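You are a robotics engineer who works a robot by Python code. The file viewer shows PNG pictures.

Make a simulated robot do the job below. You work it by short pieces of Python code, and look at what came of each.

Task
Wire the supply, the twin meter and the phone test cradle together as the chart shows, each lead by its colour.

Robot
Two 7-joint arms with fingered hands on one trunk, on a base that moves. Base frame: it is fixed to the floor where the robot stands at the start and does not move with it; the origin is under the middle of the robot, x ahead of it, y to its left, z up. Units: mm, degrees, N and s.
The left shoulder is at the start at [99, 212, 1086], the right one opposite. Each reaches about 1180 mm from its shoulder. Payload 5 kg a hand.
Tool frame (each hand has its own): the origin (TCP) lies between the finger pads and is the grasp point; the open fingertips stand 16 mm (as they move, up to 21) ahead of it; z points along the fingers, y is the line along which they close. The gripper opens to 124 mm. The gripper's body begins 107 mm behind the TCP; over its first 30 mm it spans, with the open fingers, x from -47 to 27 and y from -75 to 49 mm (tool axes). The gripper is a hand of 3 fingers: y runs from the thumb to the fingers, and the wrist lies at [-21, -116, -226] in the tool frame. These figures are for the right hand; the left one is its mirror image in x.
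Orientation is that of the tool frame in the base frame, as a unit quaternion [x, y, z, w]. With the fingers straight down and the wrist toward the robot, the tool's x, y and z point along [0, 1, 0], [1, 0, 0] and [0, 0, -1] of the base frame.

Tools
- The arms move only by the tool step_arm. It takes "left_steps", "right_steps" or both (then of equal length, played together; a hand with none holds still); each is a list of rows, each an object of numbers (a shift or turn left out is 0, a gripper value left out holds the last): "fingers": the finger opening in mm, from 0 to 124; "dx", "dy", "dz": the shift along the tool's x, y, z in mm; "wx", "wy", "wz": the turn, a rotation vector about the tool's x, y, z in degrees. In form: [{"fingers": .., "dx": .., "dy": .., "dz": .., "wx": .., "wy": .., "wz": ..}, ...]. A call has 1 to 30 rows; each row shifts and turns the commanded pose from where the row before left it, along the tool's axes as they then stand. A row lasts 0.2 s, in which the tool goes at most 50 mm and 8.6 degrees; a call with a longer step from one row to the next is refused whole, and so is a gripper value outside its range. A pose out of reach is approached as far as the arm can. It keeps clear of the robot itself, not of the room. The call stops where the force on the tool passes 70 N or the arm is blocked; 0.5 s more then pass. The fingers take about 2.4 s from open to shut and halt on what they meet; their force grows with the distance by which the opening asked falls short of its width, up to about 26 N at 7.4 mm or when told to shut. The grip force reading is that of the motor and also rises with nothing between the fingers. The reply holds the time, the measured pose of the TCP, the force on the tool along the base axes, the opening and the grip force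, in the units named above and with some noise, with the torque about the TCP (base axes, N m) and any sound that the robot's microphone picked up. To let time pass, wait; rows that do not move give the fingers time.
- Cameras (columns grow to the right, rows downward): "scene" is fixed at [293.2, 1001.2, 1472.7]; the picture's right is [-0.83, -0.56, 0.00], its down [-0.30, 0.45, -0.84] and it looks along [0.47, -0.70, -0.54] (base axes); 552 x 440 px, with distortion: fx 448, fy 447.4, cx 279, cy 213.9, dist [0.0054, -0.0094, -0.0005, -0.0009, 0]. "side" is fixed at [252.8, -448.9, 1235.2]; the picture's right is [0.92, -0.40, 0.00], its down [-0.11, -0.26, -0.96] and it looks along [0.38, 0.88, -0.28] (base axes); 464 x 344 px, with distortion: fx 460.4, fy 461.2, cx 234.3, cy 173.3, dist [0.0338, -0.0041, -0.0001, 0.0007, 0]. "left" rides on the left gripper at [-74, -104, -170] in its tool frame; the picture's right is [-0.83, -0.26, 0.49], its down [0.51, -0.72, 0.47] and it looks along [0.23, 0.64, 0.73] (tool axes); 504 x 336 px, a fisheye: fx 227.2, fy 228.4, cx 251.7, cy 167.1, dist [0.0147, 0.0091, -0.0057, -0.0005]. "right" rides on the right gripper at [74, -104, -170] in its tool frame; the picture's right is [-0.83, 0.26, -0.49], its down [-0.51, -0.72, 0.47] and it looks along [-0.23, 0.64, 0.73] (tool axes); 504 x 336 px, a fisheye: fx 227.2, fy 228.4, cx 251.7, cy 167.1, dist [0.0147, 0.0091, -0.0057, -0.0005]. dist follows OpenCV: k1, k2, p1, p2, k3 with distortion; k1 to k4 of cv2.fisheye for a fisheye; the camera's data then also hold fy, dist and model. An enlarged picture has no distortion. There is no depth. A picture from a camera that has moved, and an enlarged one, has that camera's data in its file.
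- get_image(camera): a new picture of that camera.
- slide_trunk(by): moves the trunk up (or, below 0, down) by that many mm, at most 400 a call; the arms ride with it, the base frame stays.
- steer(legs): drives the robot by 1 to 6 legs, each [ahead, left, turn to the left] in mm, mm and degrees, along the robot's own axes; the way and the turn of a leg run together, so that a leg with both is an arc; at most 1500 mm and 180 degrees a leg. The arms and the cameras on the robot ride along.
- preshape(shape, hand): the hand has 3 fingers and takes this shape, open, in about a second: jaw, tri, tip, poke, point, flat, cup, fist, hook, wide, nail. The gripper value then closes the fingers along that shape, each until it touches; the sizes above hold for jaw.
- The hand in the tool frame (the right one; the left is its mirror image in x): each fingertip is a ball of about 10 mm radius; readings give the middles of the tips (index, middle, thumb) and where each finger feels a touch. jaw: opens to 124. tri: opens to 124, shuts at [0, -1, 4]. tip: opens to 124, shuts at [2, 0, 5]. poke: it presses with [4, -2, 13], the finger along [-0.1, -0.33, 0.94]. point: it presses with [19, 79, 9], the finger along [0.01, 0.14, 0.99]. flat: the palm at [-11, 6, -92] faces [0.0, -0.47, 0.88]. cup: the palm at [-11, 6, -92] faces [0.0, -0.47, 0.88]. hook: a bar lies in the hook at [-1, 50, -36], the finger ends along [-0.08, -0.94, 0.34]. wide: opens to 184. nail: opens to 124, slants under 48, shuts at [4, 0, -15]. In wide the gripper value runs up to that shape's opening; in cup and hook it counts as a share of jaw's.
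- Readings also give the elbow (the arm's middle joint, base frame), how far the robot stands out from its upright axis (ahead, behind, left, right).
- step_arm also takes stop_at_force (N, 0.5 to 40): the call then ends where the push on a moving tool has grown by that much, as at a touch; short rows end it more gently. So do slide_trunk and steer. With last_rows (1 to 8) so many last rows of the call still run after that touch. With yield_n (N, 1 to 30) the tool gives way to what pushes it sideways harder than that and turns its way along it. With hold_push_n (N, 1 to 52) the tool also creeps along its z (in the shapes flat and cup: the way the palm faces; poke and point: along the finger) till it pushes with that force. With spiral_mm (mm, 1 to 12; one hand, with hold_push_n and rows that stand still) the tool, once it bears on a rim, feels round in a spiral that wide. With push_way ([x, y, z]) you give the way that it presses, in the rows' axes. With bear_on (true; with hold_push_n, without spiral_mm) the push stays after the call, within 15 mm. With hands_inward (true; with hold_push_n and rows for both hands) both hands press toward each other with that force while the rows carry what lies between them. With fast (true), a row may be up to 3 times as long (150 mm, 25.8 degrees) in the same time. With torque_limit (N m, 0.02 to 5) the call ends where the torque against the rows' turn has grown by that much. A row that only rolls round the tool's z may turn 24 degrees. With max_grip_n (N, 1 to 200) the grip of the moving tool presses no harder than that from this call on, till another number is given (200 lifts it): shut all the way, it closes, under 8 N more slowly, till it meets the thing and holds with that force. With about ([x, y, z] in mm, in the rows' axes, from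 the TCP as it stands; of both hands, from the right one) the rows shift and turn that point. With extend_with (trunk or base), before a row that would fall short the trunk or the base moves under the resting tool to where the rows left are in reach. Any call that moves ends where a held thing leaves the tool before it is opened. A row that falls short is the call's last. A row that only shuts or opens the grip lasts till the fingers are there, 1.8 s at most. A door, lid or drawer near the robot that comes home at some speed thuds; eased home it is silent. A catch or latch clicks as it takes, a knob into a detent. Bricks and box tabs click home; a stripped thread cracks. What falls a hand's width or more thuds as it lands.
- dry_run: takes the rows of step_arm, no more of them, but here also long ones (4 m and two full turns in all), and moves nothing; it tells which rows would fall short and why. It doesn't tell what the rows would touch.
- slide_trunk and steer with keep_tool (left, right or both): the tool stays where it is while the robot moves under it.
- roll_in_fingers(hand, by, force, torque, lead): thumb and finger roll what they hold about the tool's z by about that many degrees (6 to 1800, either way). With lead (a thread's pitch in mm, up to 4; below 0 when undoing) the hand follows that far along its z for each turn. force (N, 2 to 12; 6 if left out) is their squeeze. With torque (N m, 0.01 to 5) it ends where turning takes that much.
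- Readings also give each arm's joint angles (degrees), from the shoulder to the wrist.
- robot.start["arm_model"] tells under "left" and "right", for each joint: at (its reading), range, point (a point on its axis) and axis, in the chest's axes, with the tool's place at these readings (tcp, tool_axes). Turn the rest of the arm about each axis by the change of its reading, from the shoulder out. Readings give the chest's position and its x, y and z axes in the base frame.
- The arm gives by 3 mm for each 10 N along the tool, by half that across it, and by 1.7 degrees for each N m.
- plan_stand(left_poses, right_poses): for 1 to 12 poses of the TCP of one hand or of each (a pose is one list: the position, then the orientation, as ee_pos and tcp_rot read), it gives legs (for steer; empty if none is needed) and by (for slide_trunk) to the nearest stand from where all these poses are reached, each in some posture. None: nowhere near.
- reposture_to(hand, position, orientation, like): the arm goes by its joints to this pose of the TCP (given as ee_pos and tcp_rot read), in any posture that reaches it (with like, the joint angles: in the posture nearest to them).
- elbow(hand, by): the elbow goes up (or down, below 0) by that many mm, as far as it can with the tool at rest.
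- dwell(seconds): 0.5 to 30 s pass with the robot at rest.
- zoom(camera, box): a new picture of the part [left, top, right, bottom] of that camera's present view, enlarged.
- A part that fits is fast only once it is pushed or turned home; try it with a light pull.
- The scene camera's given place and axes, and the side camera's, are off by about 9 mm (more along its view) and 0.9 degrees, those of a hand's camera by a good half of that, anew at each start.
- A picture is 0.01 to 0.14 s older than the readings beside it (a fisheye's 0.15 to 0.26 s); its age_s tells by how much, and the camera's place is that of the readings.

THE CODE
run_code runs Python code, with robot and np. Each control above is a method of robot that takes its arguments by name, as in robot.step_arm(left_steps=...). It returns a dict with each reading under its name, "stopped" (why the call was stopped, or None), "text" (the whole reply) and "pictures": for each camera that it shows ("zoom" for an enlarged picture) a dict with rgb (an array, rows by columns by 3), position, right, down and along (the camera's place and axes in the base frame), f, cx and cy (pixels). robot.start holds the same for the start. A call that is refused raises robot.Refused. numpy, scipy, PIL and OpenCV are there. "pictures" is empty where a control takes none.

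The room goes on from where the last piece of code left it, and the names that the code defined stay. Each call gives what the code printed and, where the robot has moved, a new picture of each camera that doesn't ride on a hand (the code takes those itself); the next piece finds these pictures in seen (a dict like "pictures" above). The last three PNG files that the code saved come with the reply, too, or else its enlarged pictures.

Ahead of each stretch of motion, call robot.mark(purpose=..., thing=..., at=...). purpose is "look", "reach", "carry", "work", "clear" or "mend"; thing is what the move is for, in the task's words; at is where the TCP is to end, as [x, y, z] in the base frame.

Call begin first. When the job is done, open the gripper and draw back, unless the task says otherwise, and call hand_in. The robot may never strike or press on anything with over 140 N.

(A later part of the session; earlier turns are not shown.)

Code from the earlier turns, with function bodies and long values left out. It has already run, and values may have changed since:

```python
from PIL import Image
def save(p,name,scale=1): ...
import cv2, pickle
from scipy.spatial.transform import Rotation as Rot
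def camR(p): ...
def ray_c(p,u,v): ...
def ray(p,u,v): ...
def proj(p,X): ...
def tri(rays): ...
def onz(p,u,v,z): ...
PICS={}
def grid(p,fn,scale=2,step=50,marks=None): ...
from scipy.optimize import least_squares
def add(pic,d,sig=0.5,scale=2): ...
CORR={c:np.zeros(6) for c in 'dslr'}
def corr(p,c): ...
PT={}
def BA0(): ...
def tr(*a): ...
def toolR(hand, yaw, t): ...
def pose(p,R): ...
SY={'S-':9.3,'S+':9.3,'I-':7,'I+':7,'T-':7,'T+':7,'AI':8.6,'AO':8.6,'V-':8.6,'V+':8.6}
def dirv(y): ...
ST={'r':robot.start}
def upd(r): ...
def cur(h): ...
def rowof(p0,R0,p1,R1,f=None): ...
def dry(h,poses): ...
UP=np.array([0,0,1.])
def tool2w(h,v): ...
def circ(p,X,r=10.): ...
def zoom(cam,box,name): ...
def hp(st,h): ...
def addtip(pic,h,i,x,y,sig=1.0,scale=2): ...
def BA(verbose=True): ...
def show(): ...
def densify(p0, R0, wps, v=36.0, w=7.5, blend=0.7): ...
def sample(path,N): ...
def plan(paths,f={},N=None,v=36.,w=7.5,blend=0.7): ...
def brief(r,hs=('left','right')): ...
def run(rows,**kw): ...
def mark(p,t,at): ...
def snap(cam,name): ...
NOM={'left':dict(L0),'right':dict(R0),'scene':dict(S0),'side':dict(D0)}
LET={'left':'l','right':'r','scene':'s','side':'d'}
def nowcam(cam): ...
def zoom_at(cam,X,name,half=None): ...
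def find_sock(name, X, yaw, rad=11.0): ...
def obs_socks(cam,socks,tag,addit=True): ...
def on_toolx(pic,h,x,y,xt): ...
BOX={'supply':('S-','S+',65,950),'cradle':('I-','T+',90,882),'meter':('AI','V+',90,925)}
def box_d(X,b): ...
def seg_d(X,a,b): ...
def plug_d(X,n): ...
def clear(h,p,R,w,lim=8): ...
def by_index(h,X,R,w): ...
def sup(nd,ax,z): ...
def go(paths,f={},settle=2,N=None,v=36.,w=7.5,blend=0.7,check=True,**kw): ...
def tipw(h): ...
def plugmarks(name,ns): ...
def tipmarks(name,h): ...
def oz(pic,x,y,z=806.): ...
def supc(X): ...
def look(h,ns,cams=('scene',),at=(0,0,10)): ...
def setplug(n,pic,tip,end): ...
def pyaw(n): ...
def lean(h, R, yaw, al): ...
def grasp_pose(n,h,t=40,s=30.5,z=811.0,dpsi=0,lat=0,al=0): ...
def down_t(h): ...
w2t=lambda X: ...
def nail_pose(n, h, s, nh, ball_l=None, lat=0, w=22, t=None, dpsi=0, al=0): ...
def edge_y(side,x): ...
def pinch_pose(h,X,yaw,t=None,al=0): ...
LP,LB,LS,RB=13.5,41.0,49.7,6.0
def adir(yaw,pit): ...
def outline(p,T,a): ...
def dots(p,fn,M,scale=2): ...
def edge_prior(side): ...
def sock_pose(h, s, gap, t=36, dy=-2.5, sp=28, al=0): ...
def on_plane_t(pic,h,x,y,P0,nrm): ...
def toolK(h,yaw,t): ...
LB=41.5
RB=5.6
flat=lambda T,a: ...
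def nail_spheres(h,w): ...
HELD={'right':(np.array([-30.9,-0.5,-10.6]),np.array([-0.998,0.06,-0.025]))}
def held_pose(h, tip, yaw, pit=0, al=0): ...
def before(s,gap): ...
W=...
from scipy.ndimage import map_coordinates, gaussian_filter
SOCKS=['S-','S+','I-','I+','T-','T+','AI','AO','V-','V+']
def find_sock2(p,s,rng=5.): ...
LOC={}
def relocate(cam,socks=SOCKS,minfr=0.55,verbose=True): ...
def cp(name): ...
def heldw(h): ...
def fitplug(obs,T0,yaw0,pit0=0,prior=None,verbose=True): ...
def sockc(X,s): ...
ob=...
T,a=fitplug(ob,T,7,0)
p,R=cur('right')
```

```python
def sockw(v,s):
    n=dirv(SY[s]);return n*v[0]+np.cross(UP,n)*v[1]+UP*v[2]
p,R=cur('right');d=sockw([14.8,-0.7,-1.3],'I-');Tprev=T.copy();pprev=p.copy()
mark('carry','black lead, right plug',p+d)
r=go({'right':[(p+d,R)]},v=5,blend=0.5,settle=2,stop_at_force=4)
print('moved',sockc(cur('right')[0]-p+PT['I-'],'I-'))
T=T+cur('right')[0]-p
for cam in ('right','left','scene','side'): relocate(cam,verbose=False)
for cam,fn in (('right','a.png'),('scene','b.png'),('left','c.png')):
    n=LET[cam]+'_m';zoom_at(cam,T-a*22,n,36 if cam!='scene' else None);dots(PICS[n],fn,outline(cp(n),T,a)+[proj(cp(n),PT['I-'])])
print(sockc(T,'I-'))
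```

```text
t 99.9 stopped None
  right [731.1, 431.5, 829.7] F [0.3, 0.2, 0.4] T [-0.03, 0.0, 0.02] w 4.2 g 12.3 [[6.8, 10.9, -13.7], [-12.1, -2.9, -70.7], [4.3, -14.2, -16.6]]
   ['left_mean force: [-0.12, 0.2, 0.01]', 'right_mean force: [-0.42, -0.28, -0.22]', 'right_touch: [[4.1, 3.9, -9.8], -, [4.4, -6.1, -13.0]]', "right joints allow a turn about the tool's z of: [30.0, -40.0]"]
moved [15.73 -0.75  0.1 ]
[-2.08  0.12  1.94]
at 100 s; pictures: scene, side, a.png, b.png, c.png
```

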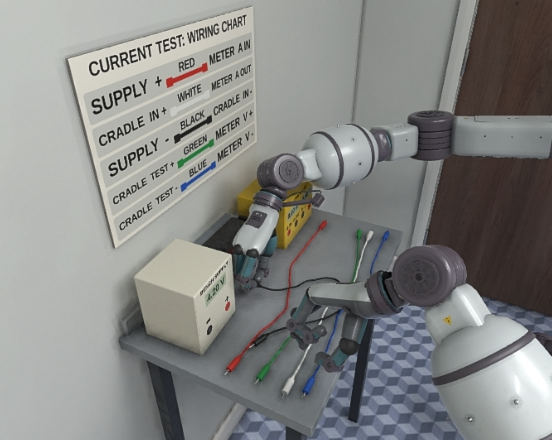

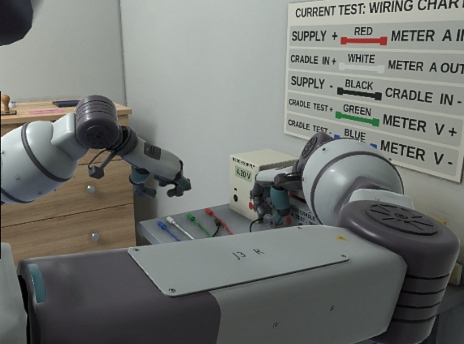

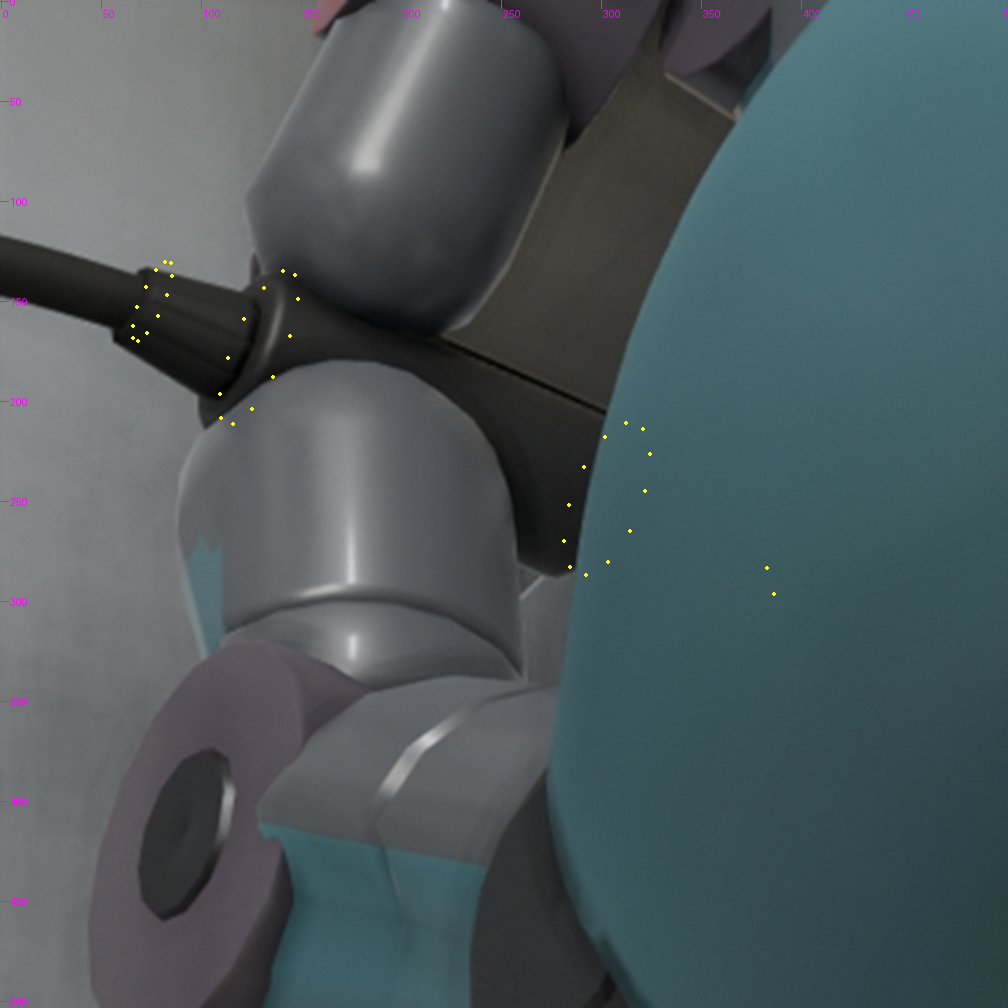

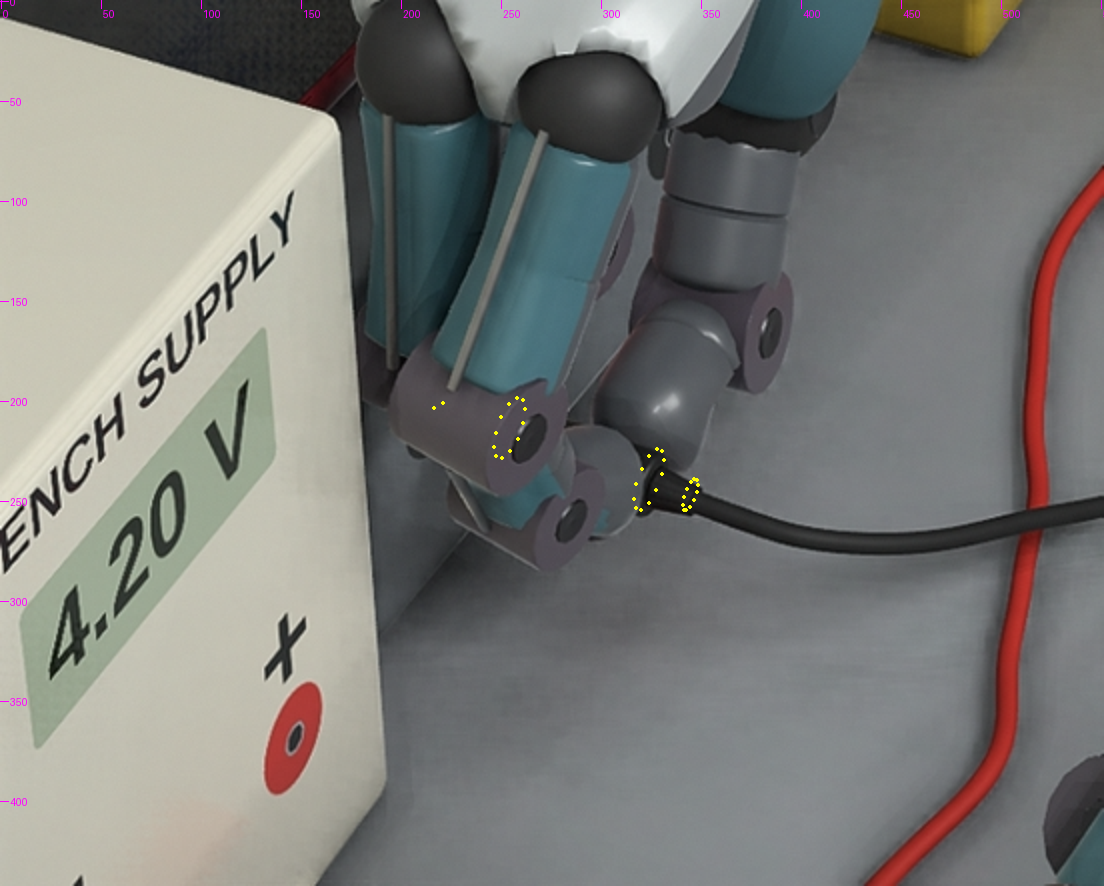

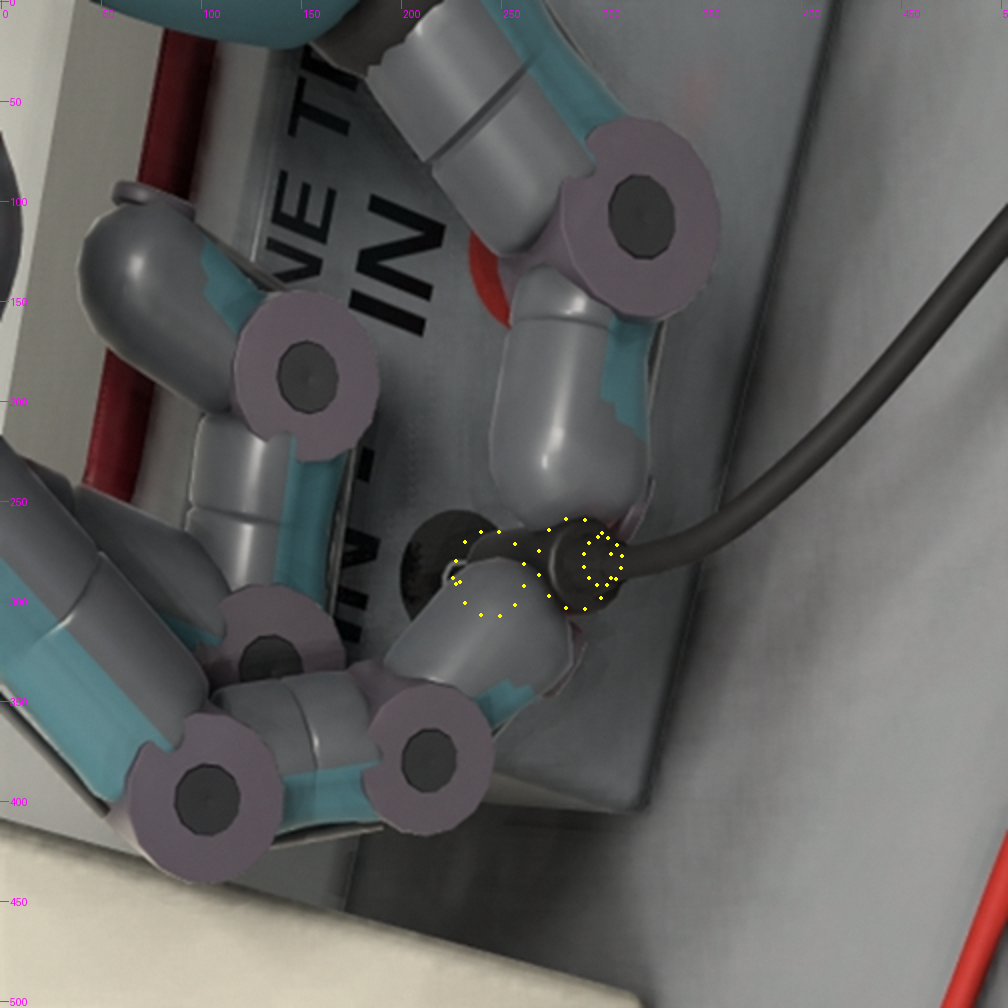

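```python
import inspect
print(ST['r']['text'])
print(HELD, T, a)
p=robot.get_image(camera='scene')['pictures']['scene'];Image.fromarray(p['rgb']).resize((1104,880),Image.LANCZOS).save('c.png')
relocate('left');relocate('right');relocate('scene')
p=zoom_at('left',before('I-',20),'l_m',25);dots(p,'a.png',outline(cp('l_m'),T,a)+[proj(cp('l_m'),PT['I-'])])
p=zoom_at('right',before('I-',20),'r_m',50);dots(p,'b.png',outline(cp('r_m'),T,a)+[proj(cp('r_m'),PT['I-'])])
print(sockc(T,'I-'))
```

```text
t: 99.9
left_ee_pos: [522.4, 560.7, 880.1]
left_tcp_rot: [0.77, 0.561, 0.243, -0.182]
left_force: [0.5, 0.0, 0.1]
left_mean force: [-0.12, 0.2, 0.01]
left_wrist_torque: [-0.01, -0.02, -0.01]
left_gripper_width: 24.0
left_finger_force: 0.0
left_shape: nail
left_fingertips: [[-5.4, 21.9, -14.6], [13.2, -5.6, -56.8], [-3.3, -21.5, -17.3]]
left_joint angles: [10.5, 57.0, 44.0, 138.7, 45.8, -83.3, -11.3]
left_elbow: [19.2, 627.9, 861.0]
right_ee_pos: [731.1, 431.5, 829.7]
right_tcp_rot: [-0.032, 0.991, 0.131, -0.027]
right_force: [0.3, 0.2, 0.4]
right_mean force: [-0.42, -0.28, -0.22]
right_wrist_torque: [-0.03, 0.0, 0.02]
right_gripper_width: 4.2
right_finger_force: 12.3
right_shape: nail
right_fingertips: [[6.8, 10.9, -13.7], [-12.1, -2.9, -70.7], [4.3, -14.2, -16.6]]
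right_touch: [[4.1, 3.9, -9.8], -, [4.4, -6.1, -13.0]]
right_joint angles: [117.5, -5.6, -85.2, 61.7, 111.4, -47.0, -38.5]
right_elbow: [567.6, -132.2, 1016.9]
right joints allow a turn about the tool's z of: [30.0, -40.0]
trunk travel left (down, up): [-274.0, 290.0]
robot x, y, heading: [0.1, 0.8, -0.1]
stands out: [840.0, 297.0, 718.0, 284.0]
chest position: [83.7, -0.6, 1097.1]
chest axes: [[0.8068, 0.0, -0.5908], [0.0, 1.0, 0.0], [0.5908, 0.0, 0.8068]]
{'right': (array([-30.9,  -0.5, -10.6]), array([-1.  ,  0.06, -0.03]))} [761.25 430.89 841.74] [0.99 0.13 0.03]
left [('S+', [0.3, -1.2], np.float64(1.0)), ('T-', [0.5, -1.4], np.float64(1.0))] -> [-0.32  0.23 -0.69  0.09 -0.08 -0.06] res 0.2
right [('S-', [-1.1, 0.2], np.float64(0.78)), ('T-', [-0.8, -0.2], np.float64(1.0))] -> [ 0.17 -0.4   0.65  0.02 -0.03 -0.05] res 0.1
scene [('S-', [0.4, 0.4], np.float64(1.0)), ('S+', [0.4, 0.2], np.float64(0.98)), ('AI', [0.1, -0.1], np.float64(0.87)), ('AO', [0.2, 0.2], np.float64(0.78)), ('V-', [0.2, 0.2], np.float64(0.73)), ('V+', [0.5, -0.1], np.float64(0.57))] -> [ 0.1   0.01  0.08  0.    0.   -0.01] res 1.0
[-2.08  0.12  1.94]
at 100 s; pictures: c.png, a.png, b.png
```

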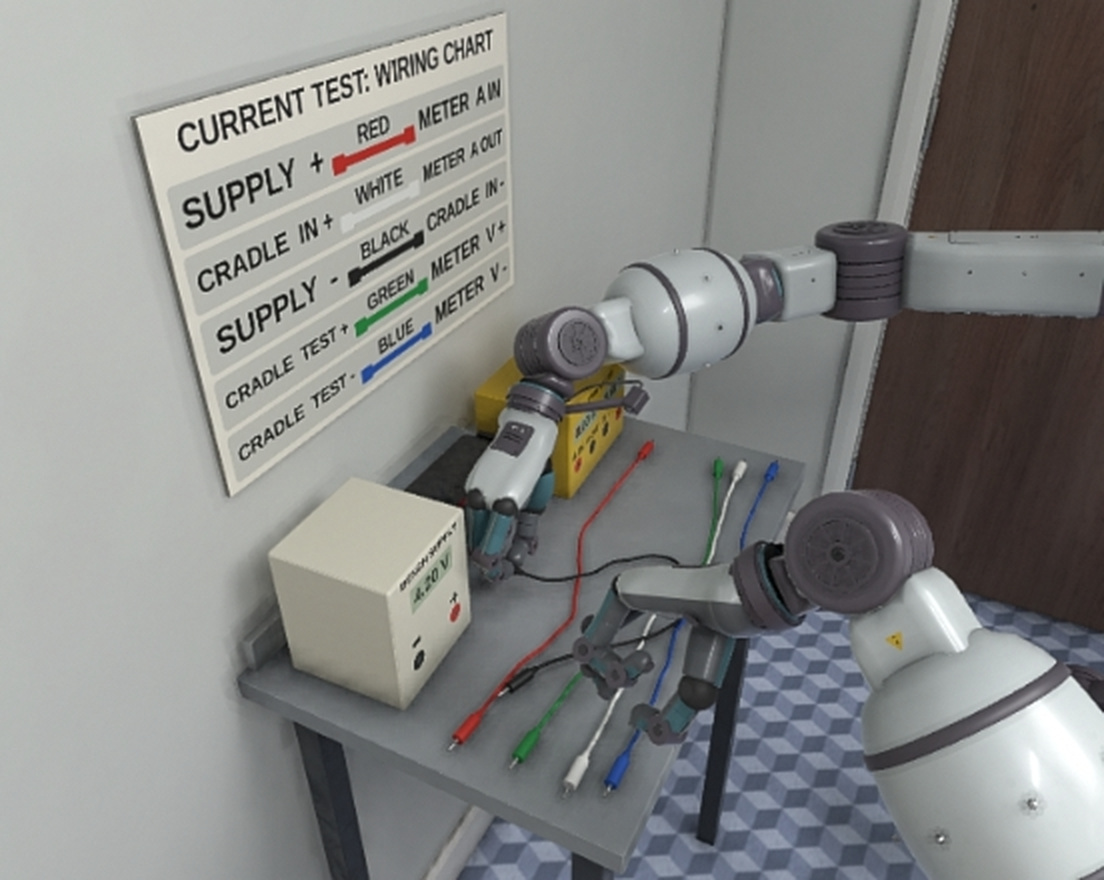

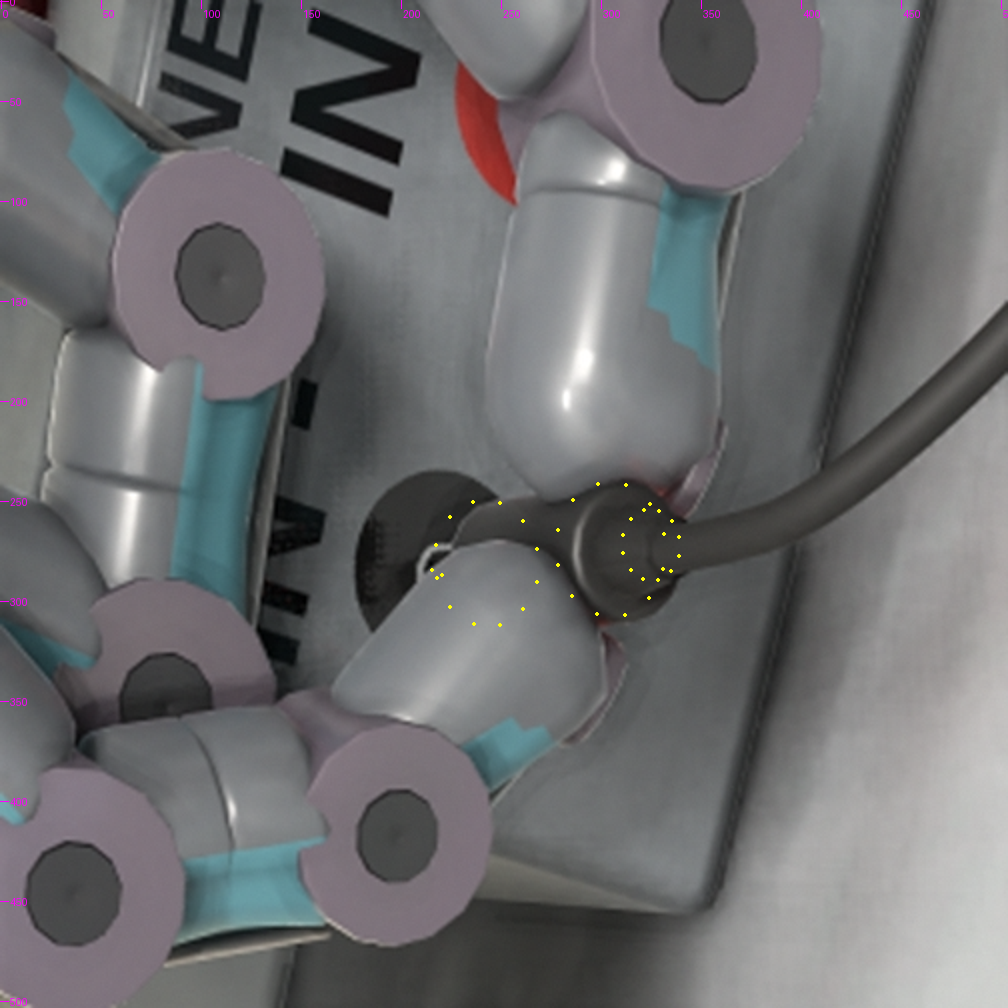

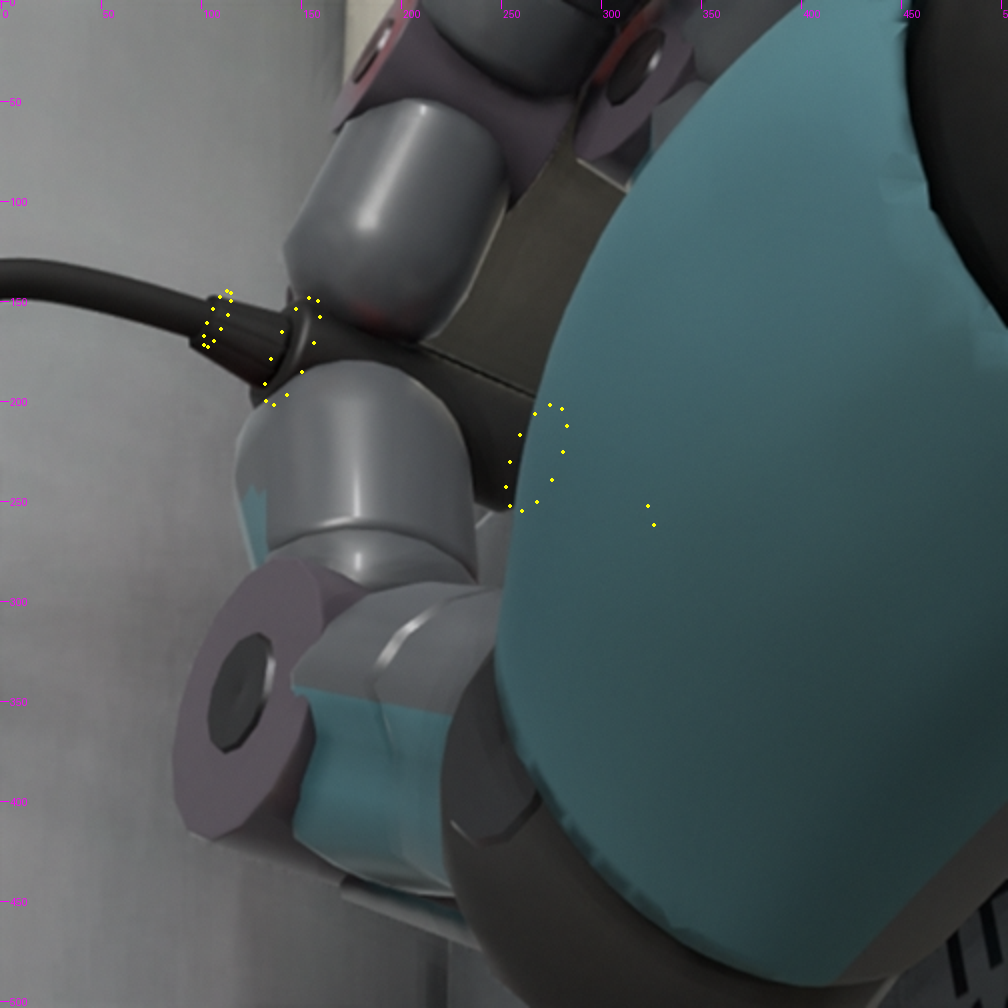

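```python
h='right';p,R=cur(h)
d=R.T@dirv(SY['I-'])
mark('work','black lead plug into CRADLE IN-',p+dirv(SY['I-'])*8)
rows=[dict(dx=d[0]*1.0,dy=d[1]*1.0,dz=d[2]*1.0) for i in range(8)]+[{'dx':0.0}]*3
r=run({'right_steps':rows},stop_at_force=6)
print(r['text'])
p2,R2=cur(h);print(sockc(p2,'I-')-sockc(p,'I-'))
relocate('left')
T2,a2=heldw(h);print(sockc(T2,'I-'),a2)
q=zoom_at('left',before('I-',20),'l_m',25);dots(q,'a.png',outline(cp('l_m'),T2,a2)+[proj(cp('l_m'),PT['I-'])])
q=zoom_at('right',before('I-',20),'r_m',50);dots(q,'b.png',outline(cp('r_m'),T2,a2)+[proj(cp('r_m'),PT['I-'])])
```

```text
t 102.2 stopped stopped in row 9 (right hand): the force on the tool changed by as much as was asked; the commanded pose now lies on the row's line, as far along as the tool got
  right [735.2, 433.4, 829.1] F [-2.5, -1.9, -0.6] T [0.04, -0.11, 0.03] w 4.3 g 12.5 [[7.7, 11.4, -15.5], [-12.6, -3.3, -71.1], [4.3, -14.2, -16.6]]
   ['right_touch: [[3.8, 3.6, -9.1], [-26.6, 30.9, -42.8], [4.6, -6.1, -12.7]]', "right joints allow a turn about the tool's z of: [30.0, -40.0]", "stopped in row 9 (right hand): the force on the tool changed by as much as was asked; the commanded pose now lies on the row's line, as far along as the tool got"]
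t: 102.2
left_ee_pos: [522.1, 560.6, 880.2]
left_tcp_rot: [0.77, 0.561, 0.243, -0.182]
left_force: [0.9, -0.6, -0.5]
left_wrist_torque: [-0.01, -0.01, 0.03]
left_gripper_width: 24.0
left_finger_force: 0.0
left_shape: nail
left_fingertips: [[-5.4, 21.9, -14.6], [13.2, -5.6, -56.8], [-3.3, -21.5, -17.3]]
left_joint angles: [10.5, 57.0, 44.0, 138.7, 45.8, -83.3, -11.3]
left_elbow: [19.2, 627.9, 861.0]
right_ee_pos: [735.2, 433.4, 829.1]
right_tcp_rot: [-0.036, 0.991, 0.131, -0.022]
right_force: [-2.5, -1.9, -0.6]
right_wrist_torque: [0.04, -0.11, 0.03]
right_gripper_width: 4.3
right_finger_force: 12.5
right_shape: nail
right_fingertips: [[7.7, 11.4, -15.5], [-12.6, -3.3, -71.1], [4.3, -14.2, -16.6]]
right_touch: [[3.8, 3.6, -9.1], [-26.6, 30.9, -42.8], [4.6, -6.1, -12.7]]
right_joint angles: [117.2, -6.1, -84.7, 60.7, 111.2, -47.4, -39.6]
right_elbow: [566.2, -125.6, 1016.1]
right joints allow a turn about the tool's z of: [30.0, -40.0]
trunk travel left (down, up): [-274.0, 290.0]
robot x, y, heading: [0.1, 0.8, -0.1]
stands out: [843.0, 298.0, 718.0, 284.0]
chest position: [83.3, -0.7, 1097.1]
chest axes: [[0.807, 0.0, -0.5905], [0.0001, 1.0, 0.0001], [0.5905, -0.0001, 0.807]]
stopped in row 9 (right hand): the force on the tool changed by as much as was asked; the commanded pose now lies on the row's line, as far along as the tool got
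[ 4.3   1.38 -0.6 ]
left [('S+', [0.3, -1.0], np.float64(1.0)), ('T-', [0.5, -1.1], np.float64(1.0))] -> [-0.26  0.18 -0.59  0.08 -0.07 -0.04] res 0.2
[ 3.42  1.13 -1.66] [0.99 0.13 0.01]
at 102 s; pictures: scene, side, a.png, b.png
```

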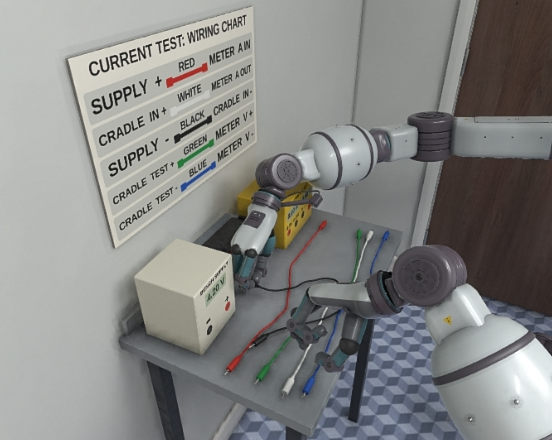

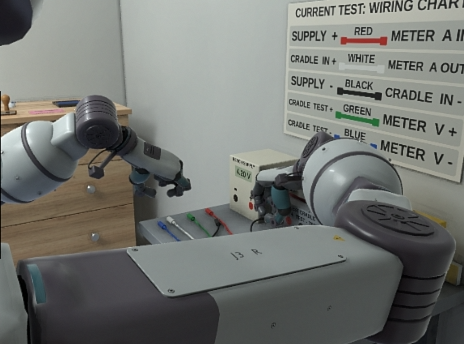

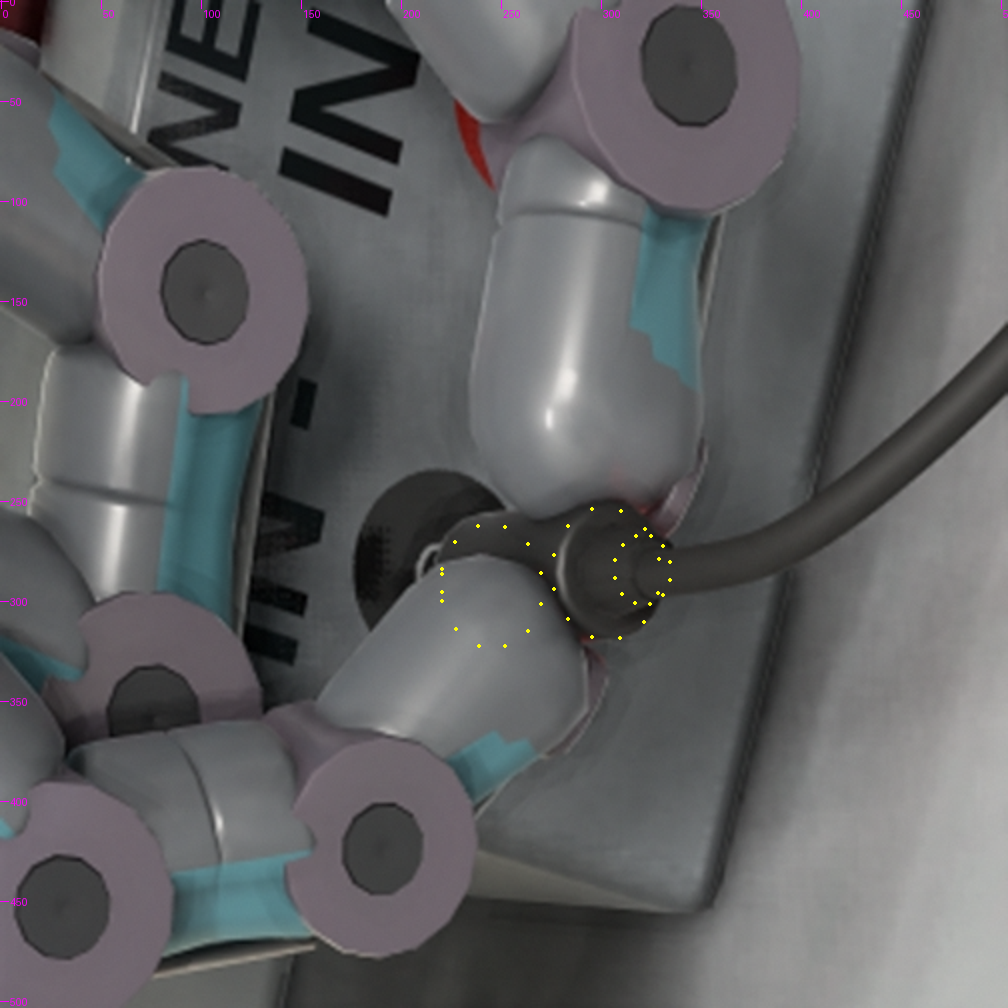

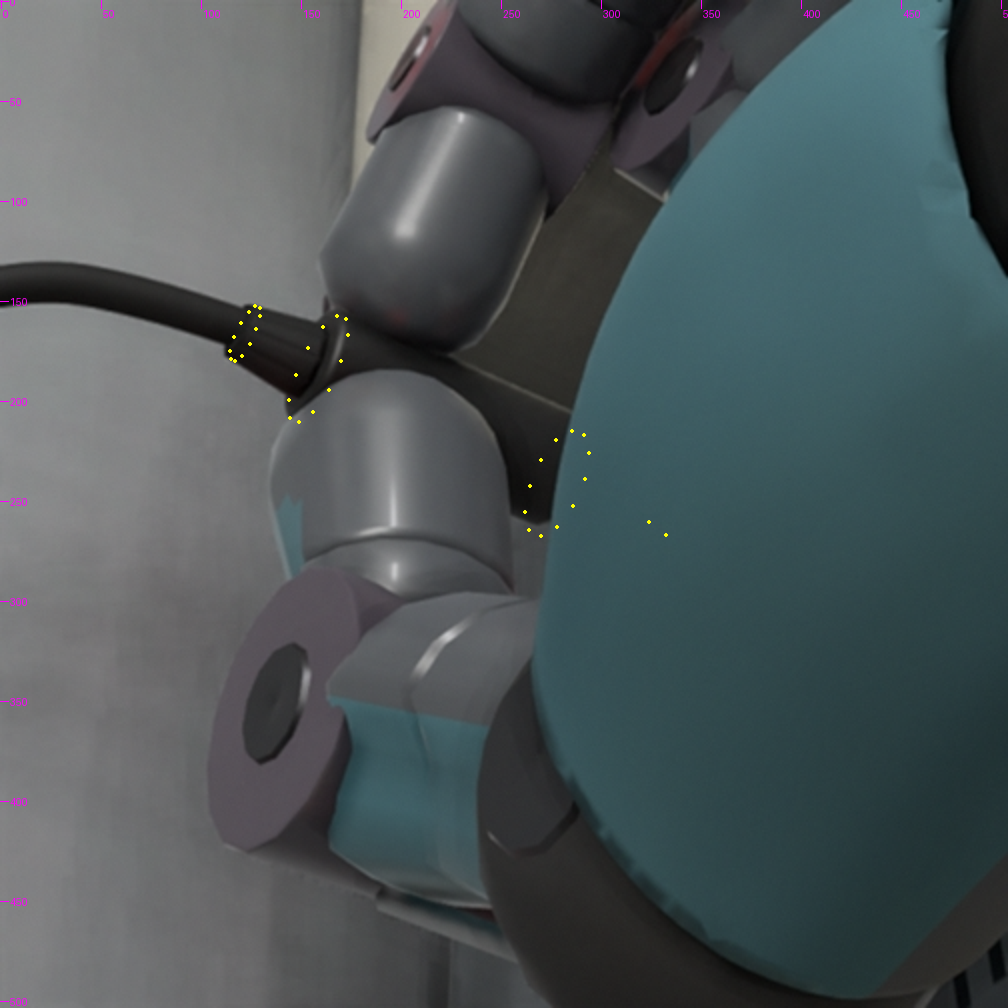

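```python
relocate('right');relocate('scene')
q=zoom_at('scene',before('I-',30),'s_m',30);grid(q,'c.png')
obs=[('l_m','b',559,567),('l_m','b',606,498),('l_m','b',606,638),('l_m','f',441,557),('l_m','f',487,513),('r_m',LS,241,333),('r_m','e',455,355),('r_m','e',555,400),('r_m','f',537,523),('r_m','b',287,412)]
T,a=fitplug(obs,T2,7.1,0)
print(sockc(T,'I-'),sockc(T-a*35,'I-'))
dots(PICS['l_m'],'a.png',outline(cp('l_m'),T,a)+[proj(cp('l_m'),PT['I-'])])
dots(PICS['r_m'],'b.png',outline(cp('r_m'),T,a)+[proj(cp('r_m'),PT['I-'])])
dots(PICS['s_m'],'c.png',outline(cp('s_m'),T,a)+[proj(cp('s_m'),PT['I-'])])
```

```text
right [('S-', [-5.8, 2.2], np.float64(0.79)), ('T-', [-1.0, 2.1], np.float64(1.0))] -> [-0.98 -0.36 -0.38  0.16 -0.07  0.09] res 0.1
scene [('S-', [0.4, 0.4], np.float64(1.0)), ('S+', [0.4, 0.2], np.float64(0.98)), ('AI', [0.1, -0.1], np.float64(0.89)), ('AO', [0.2, 0.2], np.float64(0.8)), ('V-', [0.2, 0.2], np.float64(0.75)), ('V+', [0.5, -0.1], np.float64(0.58))] -> [ 0.09  0.02  0.07  0.    0.   -0.01] res 1.1
tip [763.88 432.23 841.01] yaw 7.6 pitch 3.3 sd [0.25 0.35 0.38 0.61 0.7 ]
  res l/b:[-0.8] l/b:[1.3] l/b:[1.4] l/f:[-1.5] l/f:[1.1] r/49.7:[-1.6, 0.4] r/e:[1.9] r/e:[1.5] r/f:[0.8] r/b:[0.9]
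[0.7  1.13 1.21] [-34.25   0.82  -0.77]
at 102 s; pictures: a.png, b.png, c.png
```

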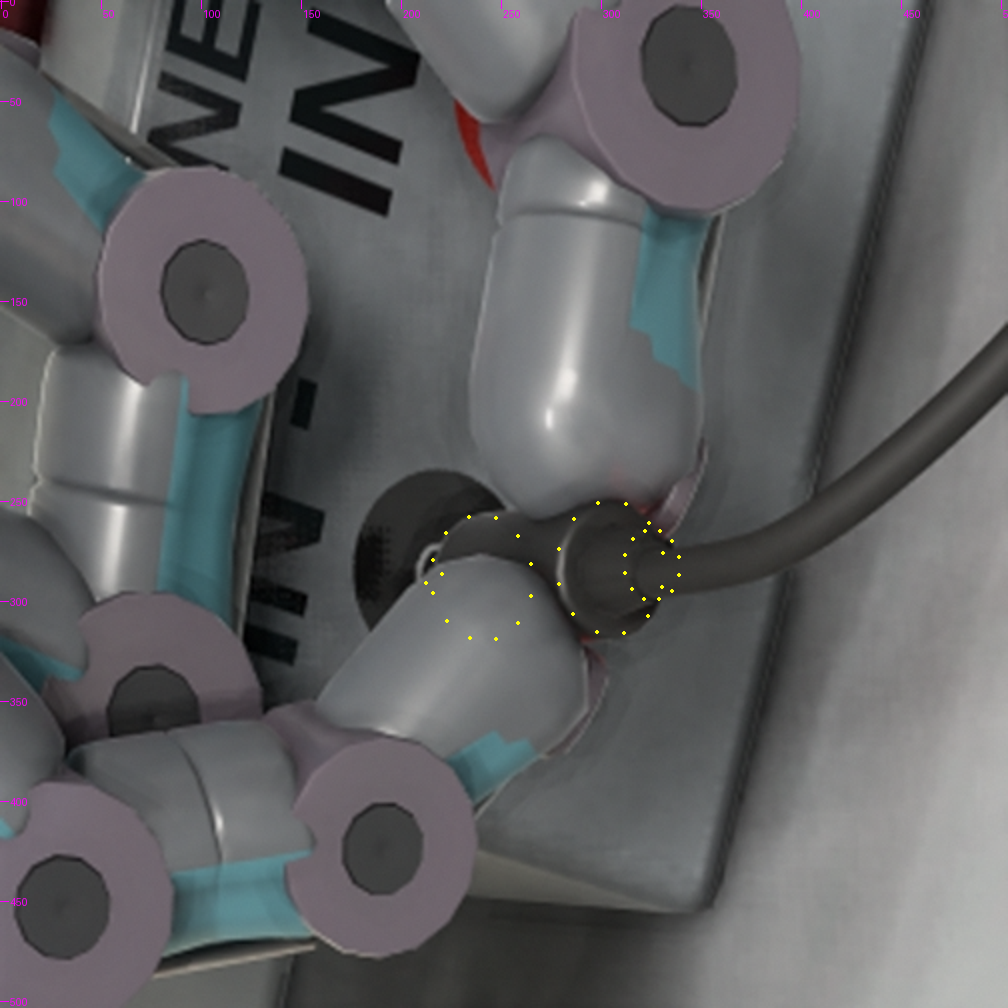

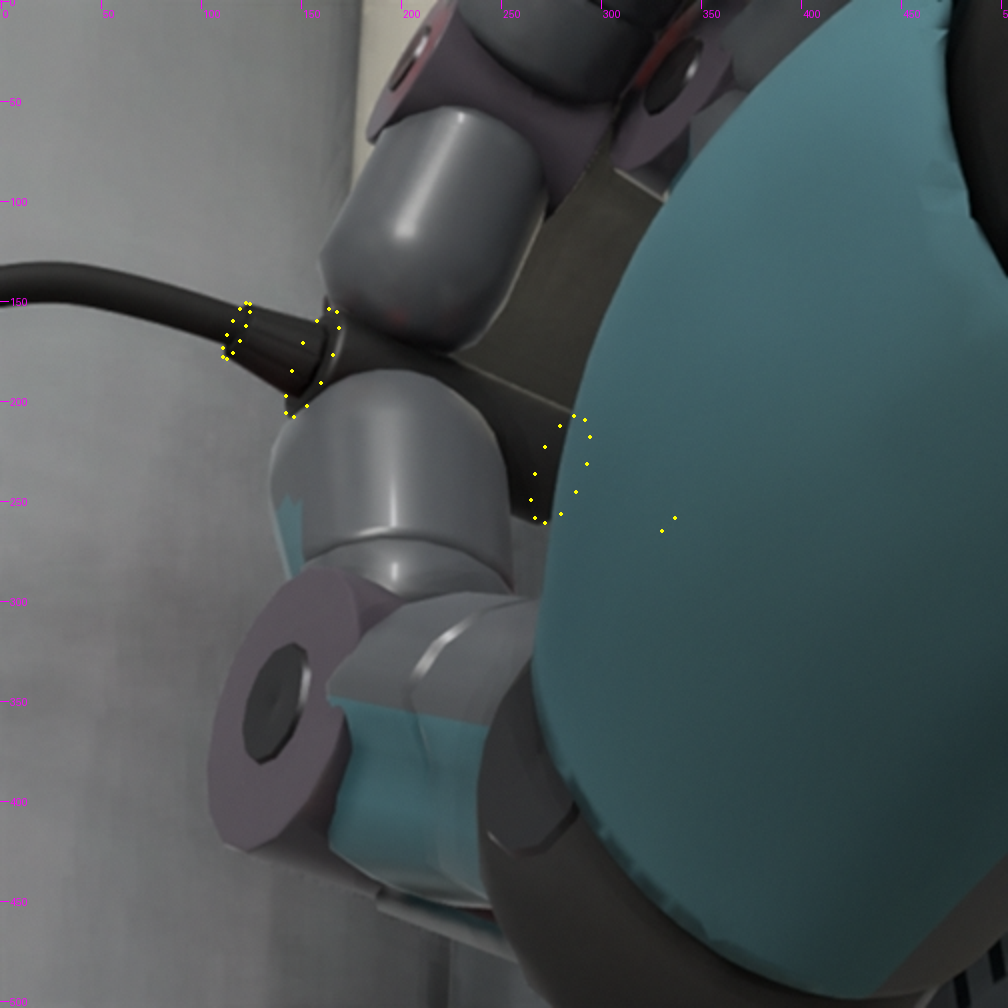

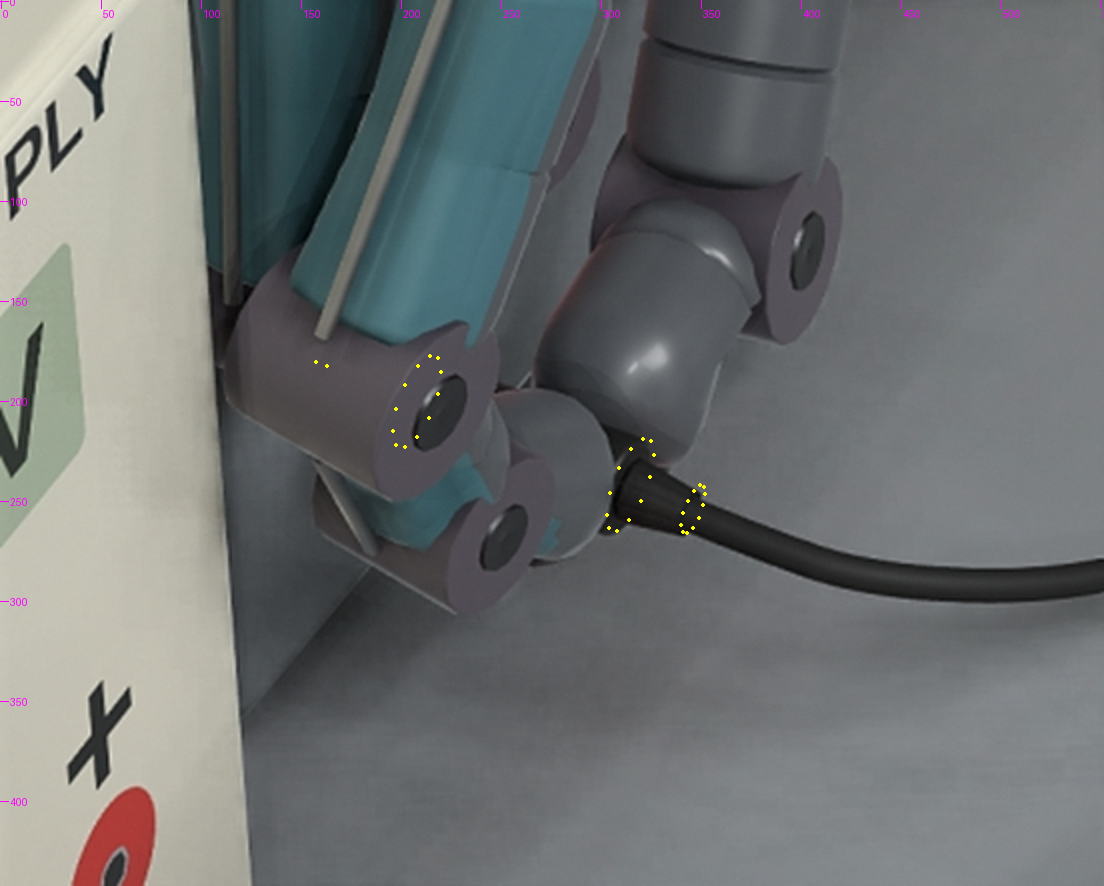

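```python
h='right';p,R=cur(h)
HELD[h]=(R.T@(T-sockw([-0.3,0.2,0.5],'I-')-p),R.T@a);print(HELD[h])
def about_rows(h,piv_t,dth,shift_w,N,p=None,R=None):
    # turn about the tool's y through the tool point piv_t by dth (lean back >0), shifting that point by shift_w
    if p is None: p,R=cur(h)
    m=-1 if h=='right' else 1
    X=p+R@piv_t;P=[];RR=[]
    for i in range(N+1):
        Ri=R@Rot.from_rotvec([0,m*np.radians(dth*i/N),0]).as_matrix();RR.append(Ri);P.append(X+np.array(shift_w)*i/N-Ri@piv_t)
    return [rowof(P[i],RR[i],P[i+1],RR[i+1]) for i in range(N)],P[-1],RR[-1]
rows,pe,Re=about_rows(h,HELD[h][0],6,sockw([3.8,-0.9,-0.6],'I-'),5)
mark('work','black lead plug into CRADLE IN-',pe)
r=run({'right_steps':rows+[{'dx':0.0}]*3},stop_at_force=8)
print(r.get('right_mean force'),r.get('right_touch'))
relocate('left')
T2,a2=heldw(h);print(sockc(T2,'I-'),a2)
q=zoom_at('left',before('I-',20),'l_m',25);dots(q,'a.png',outline(cp('l_m'),T2,a2)+[proj(cp('l_m'),PT['I-'])])
q=zoom_at('right',before('I-',20),'r_m',50);dots(q,'b.png',outline(cp('r_m'),T2,a2)+[proj(cp('r_m'),PT['I-'])])
q=zoom_at('scene',before('I-',30),'s_m',30);dots(q,'c.png',outline(cp('s_m'),T2,a2)+[proj(cp('s_m'),PT['I-'])])
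```

```text
(array([-28.41,  -0.2 , -12.89]), array([-0.99,  0.08, -0.07]))
t 103.9 stopped None
  right [738.1, 433.2, 825.8] F [-5.3, -0.8, 0.1] T [0.03, -0.11, 0.02] w 4.3 g 12.0 [[7.7, 11.4, -15.5], [-12.6, -3.3, -71.1], [4.3, -14.2, -16.6]]
   ['left_mean force: [-0.14, 0.16, 0.15]', 'right_mean force: [-5.13, -0.88, 0.65]', 'right_touch: [[3.4, 4.4, -8.8], [-26.2, 30.3, -37.6], [3.9, -6.1, -11.9]]', "right joints allow a turn about the tool's z of: [20.0, -50.0]"]
[-5.13, -0.88, 0.65] [[3.4, 4.4, -8.8], [-26.2, 30.3, -37.6], [3.9, -6.1, -11.9]]
left [('S+', [0.1, -1.0], np.float64(1.0)), ('I-', [0.3, -1.1], np.float64(0.56)), ('T-', [0.5, -1.2], np.float64(1.0))] -> [-0.28  0.32 -0.77  0.08 -0.07 -0.06] res 0.3
[ 2.48 -0.4   0.09] [0.98 0.1  0.15]
at 104 s; pictures: scene, side, a.png, b.png, c.png
```

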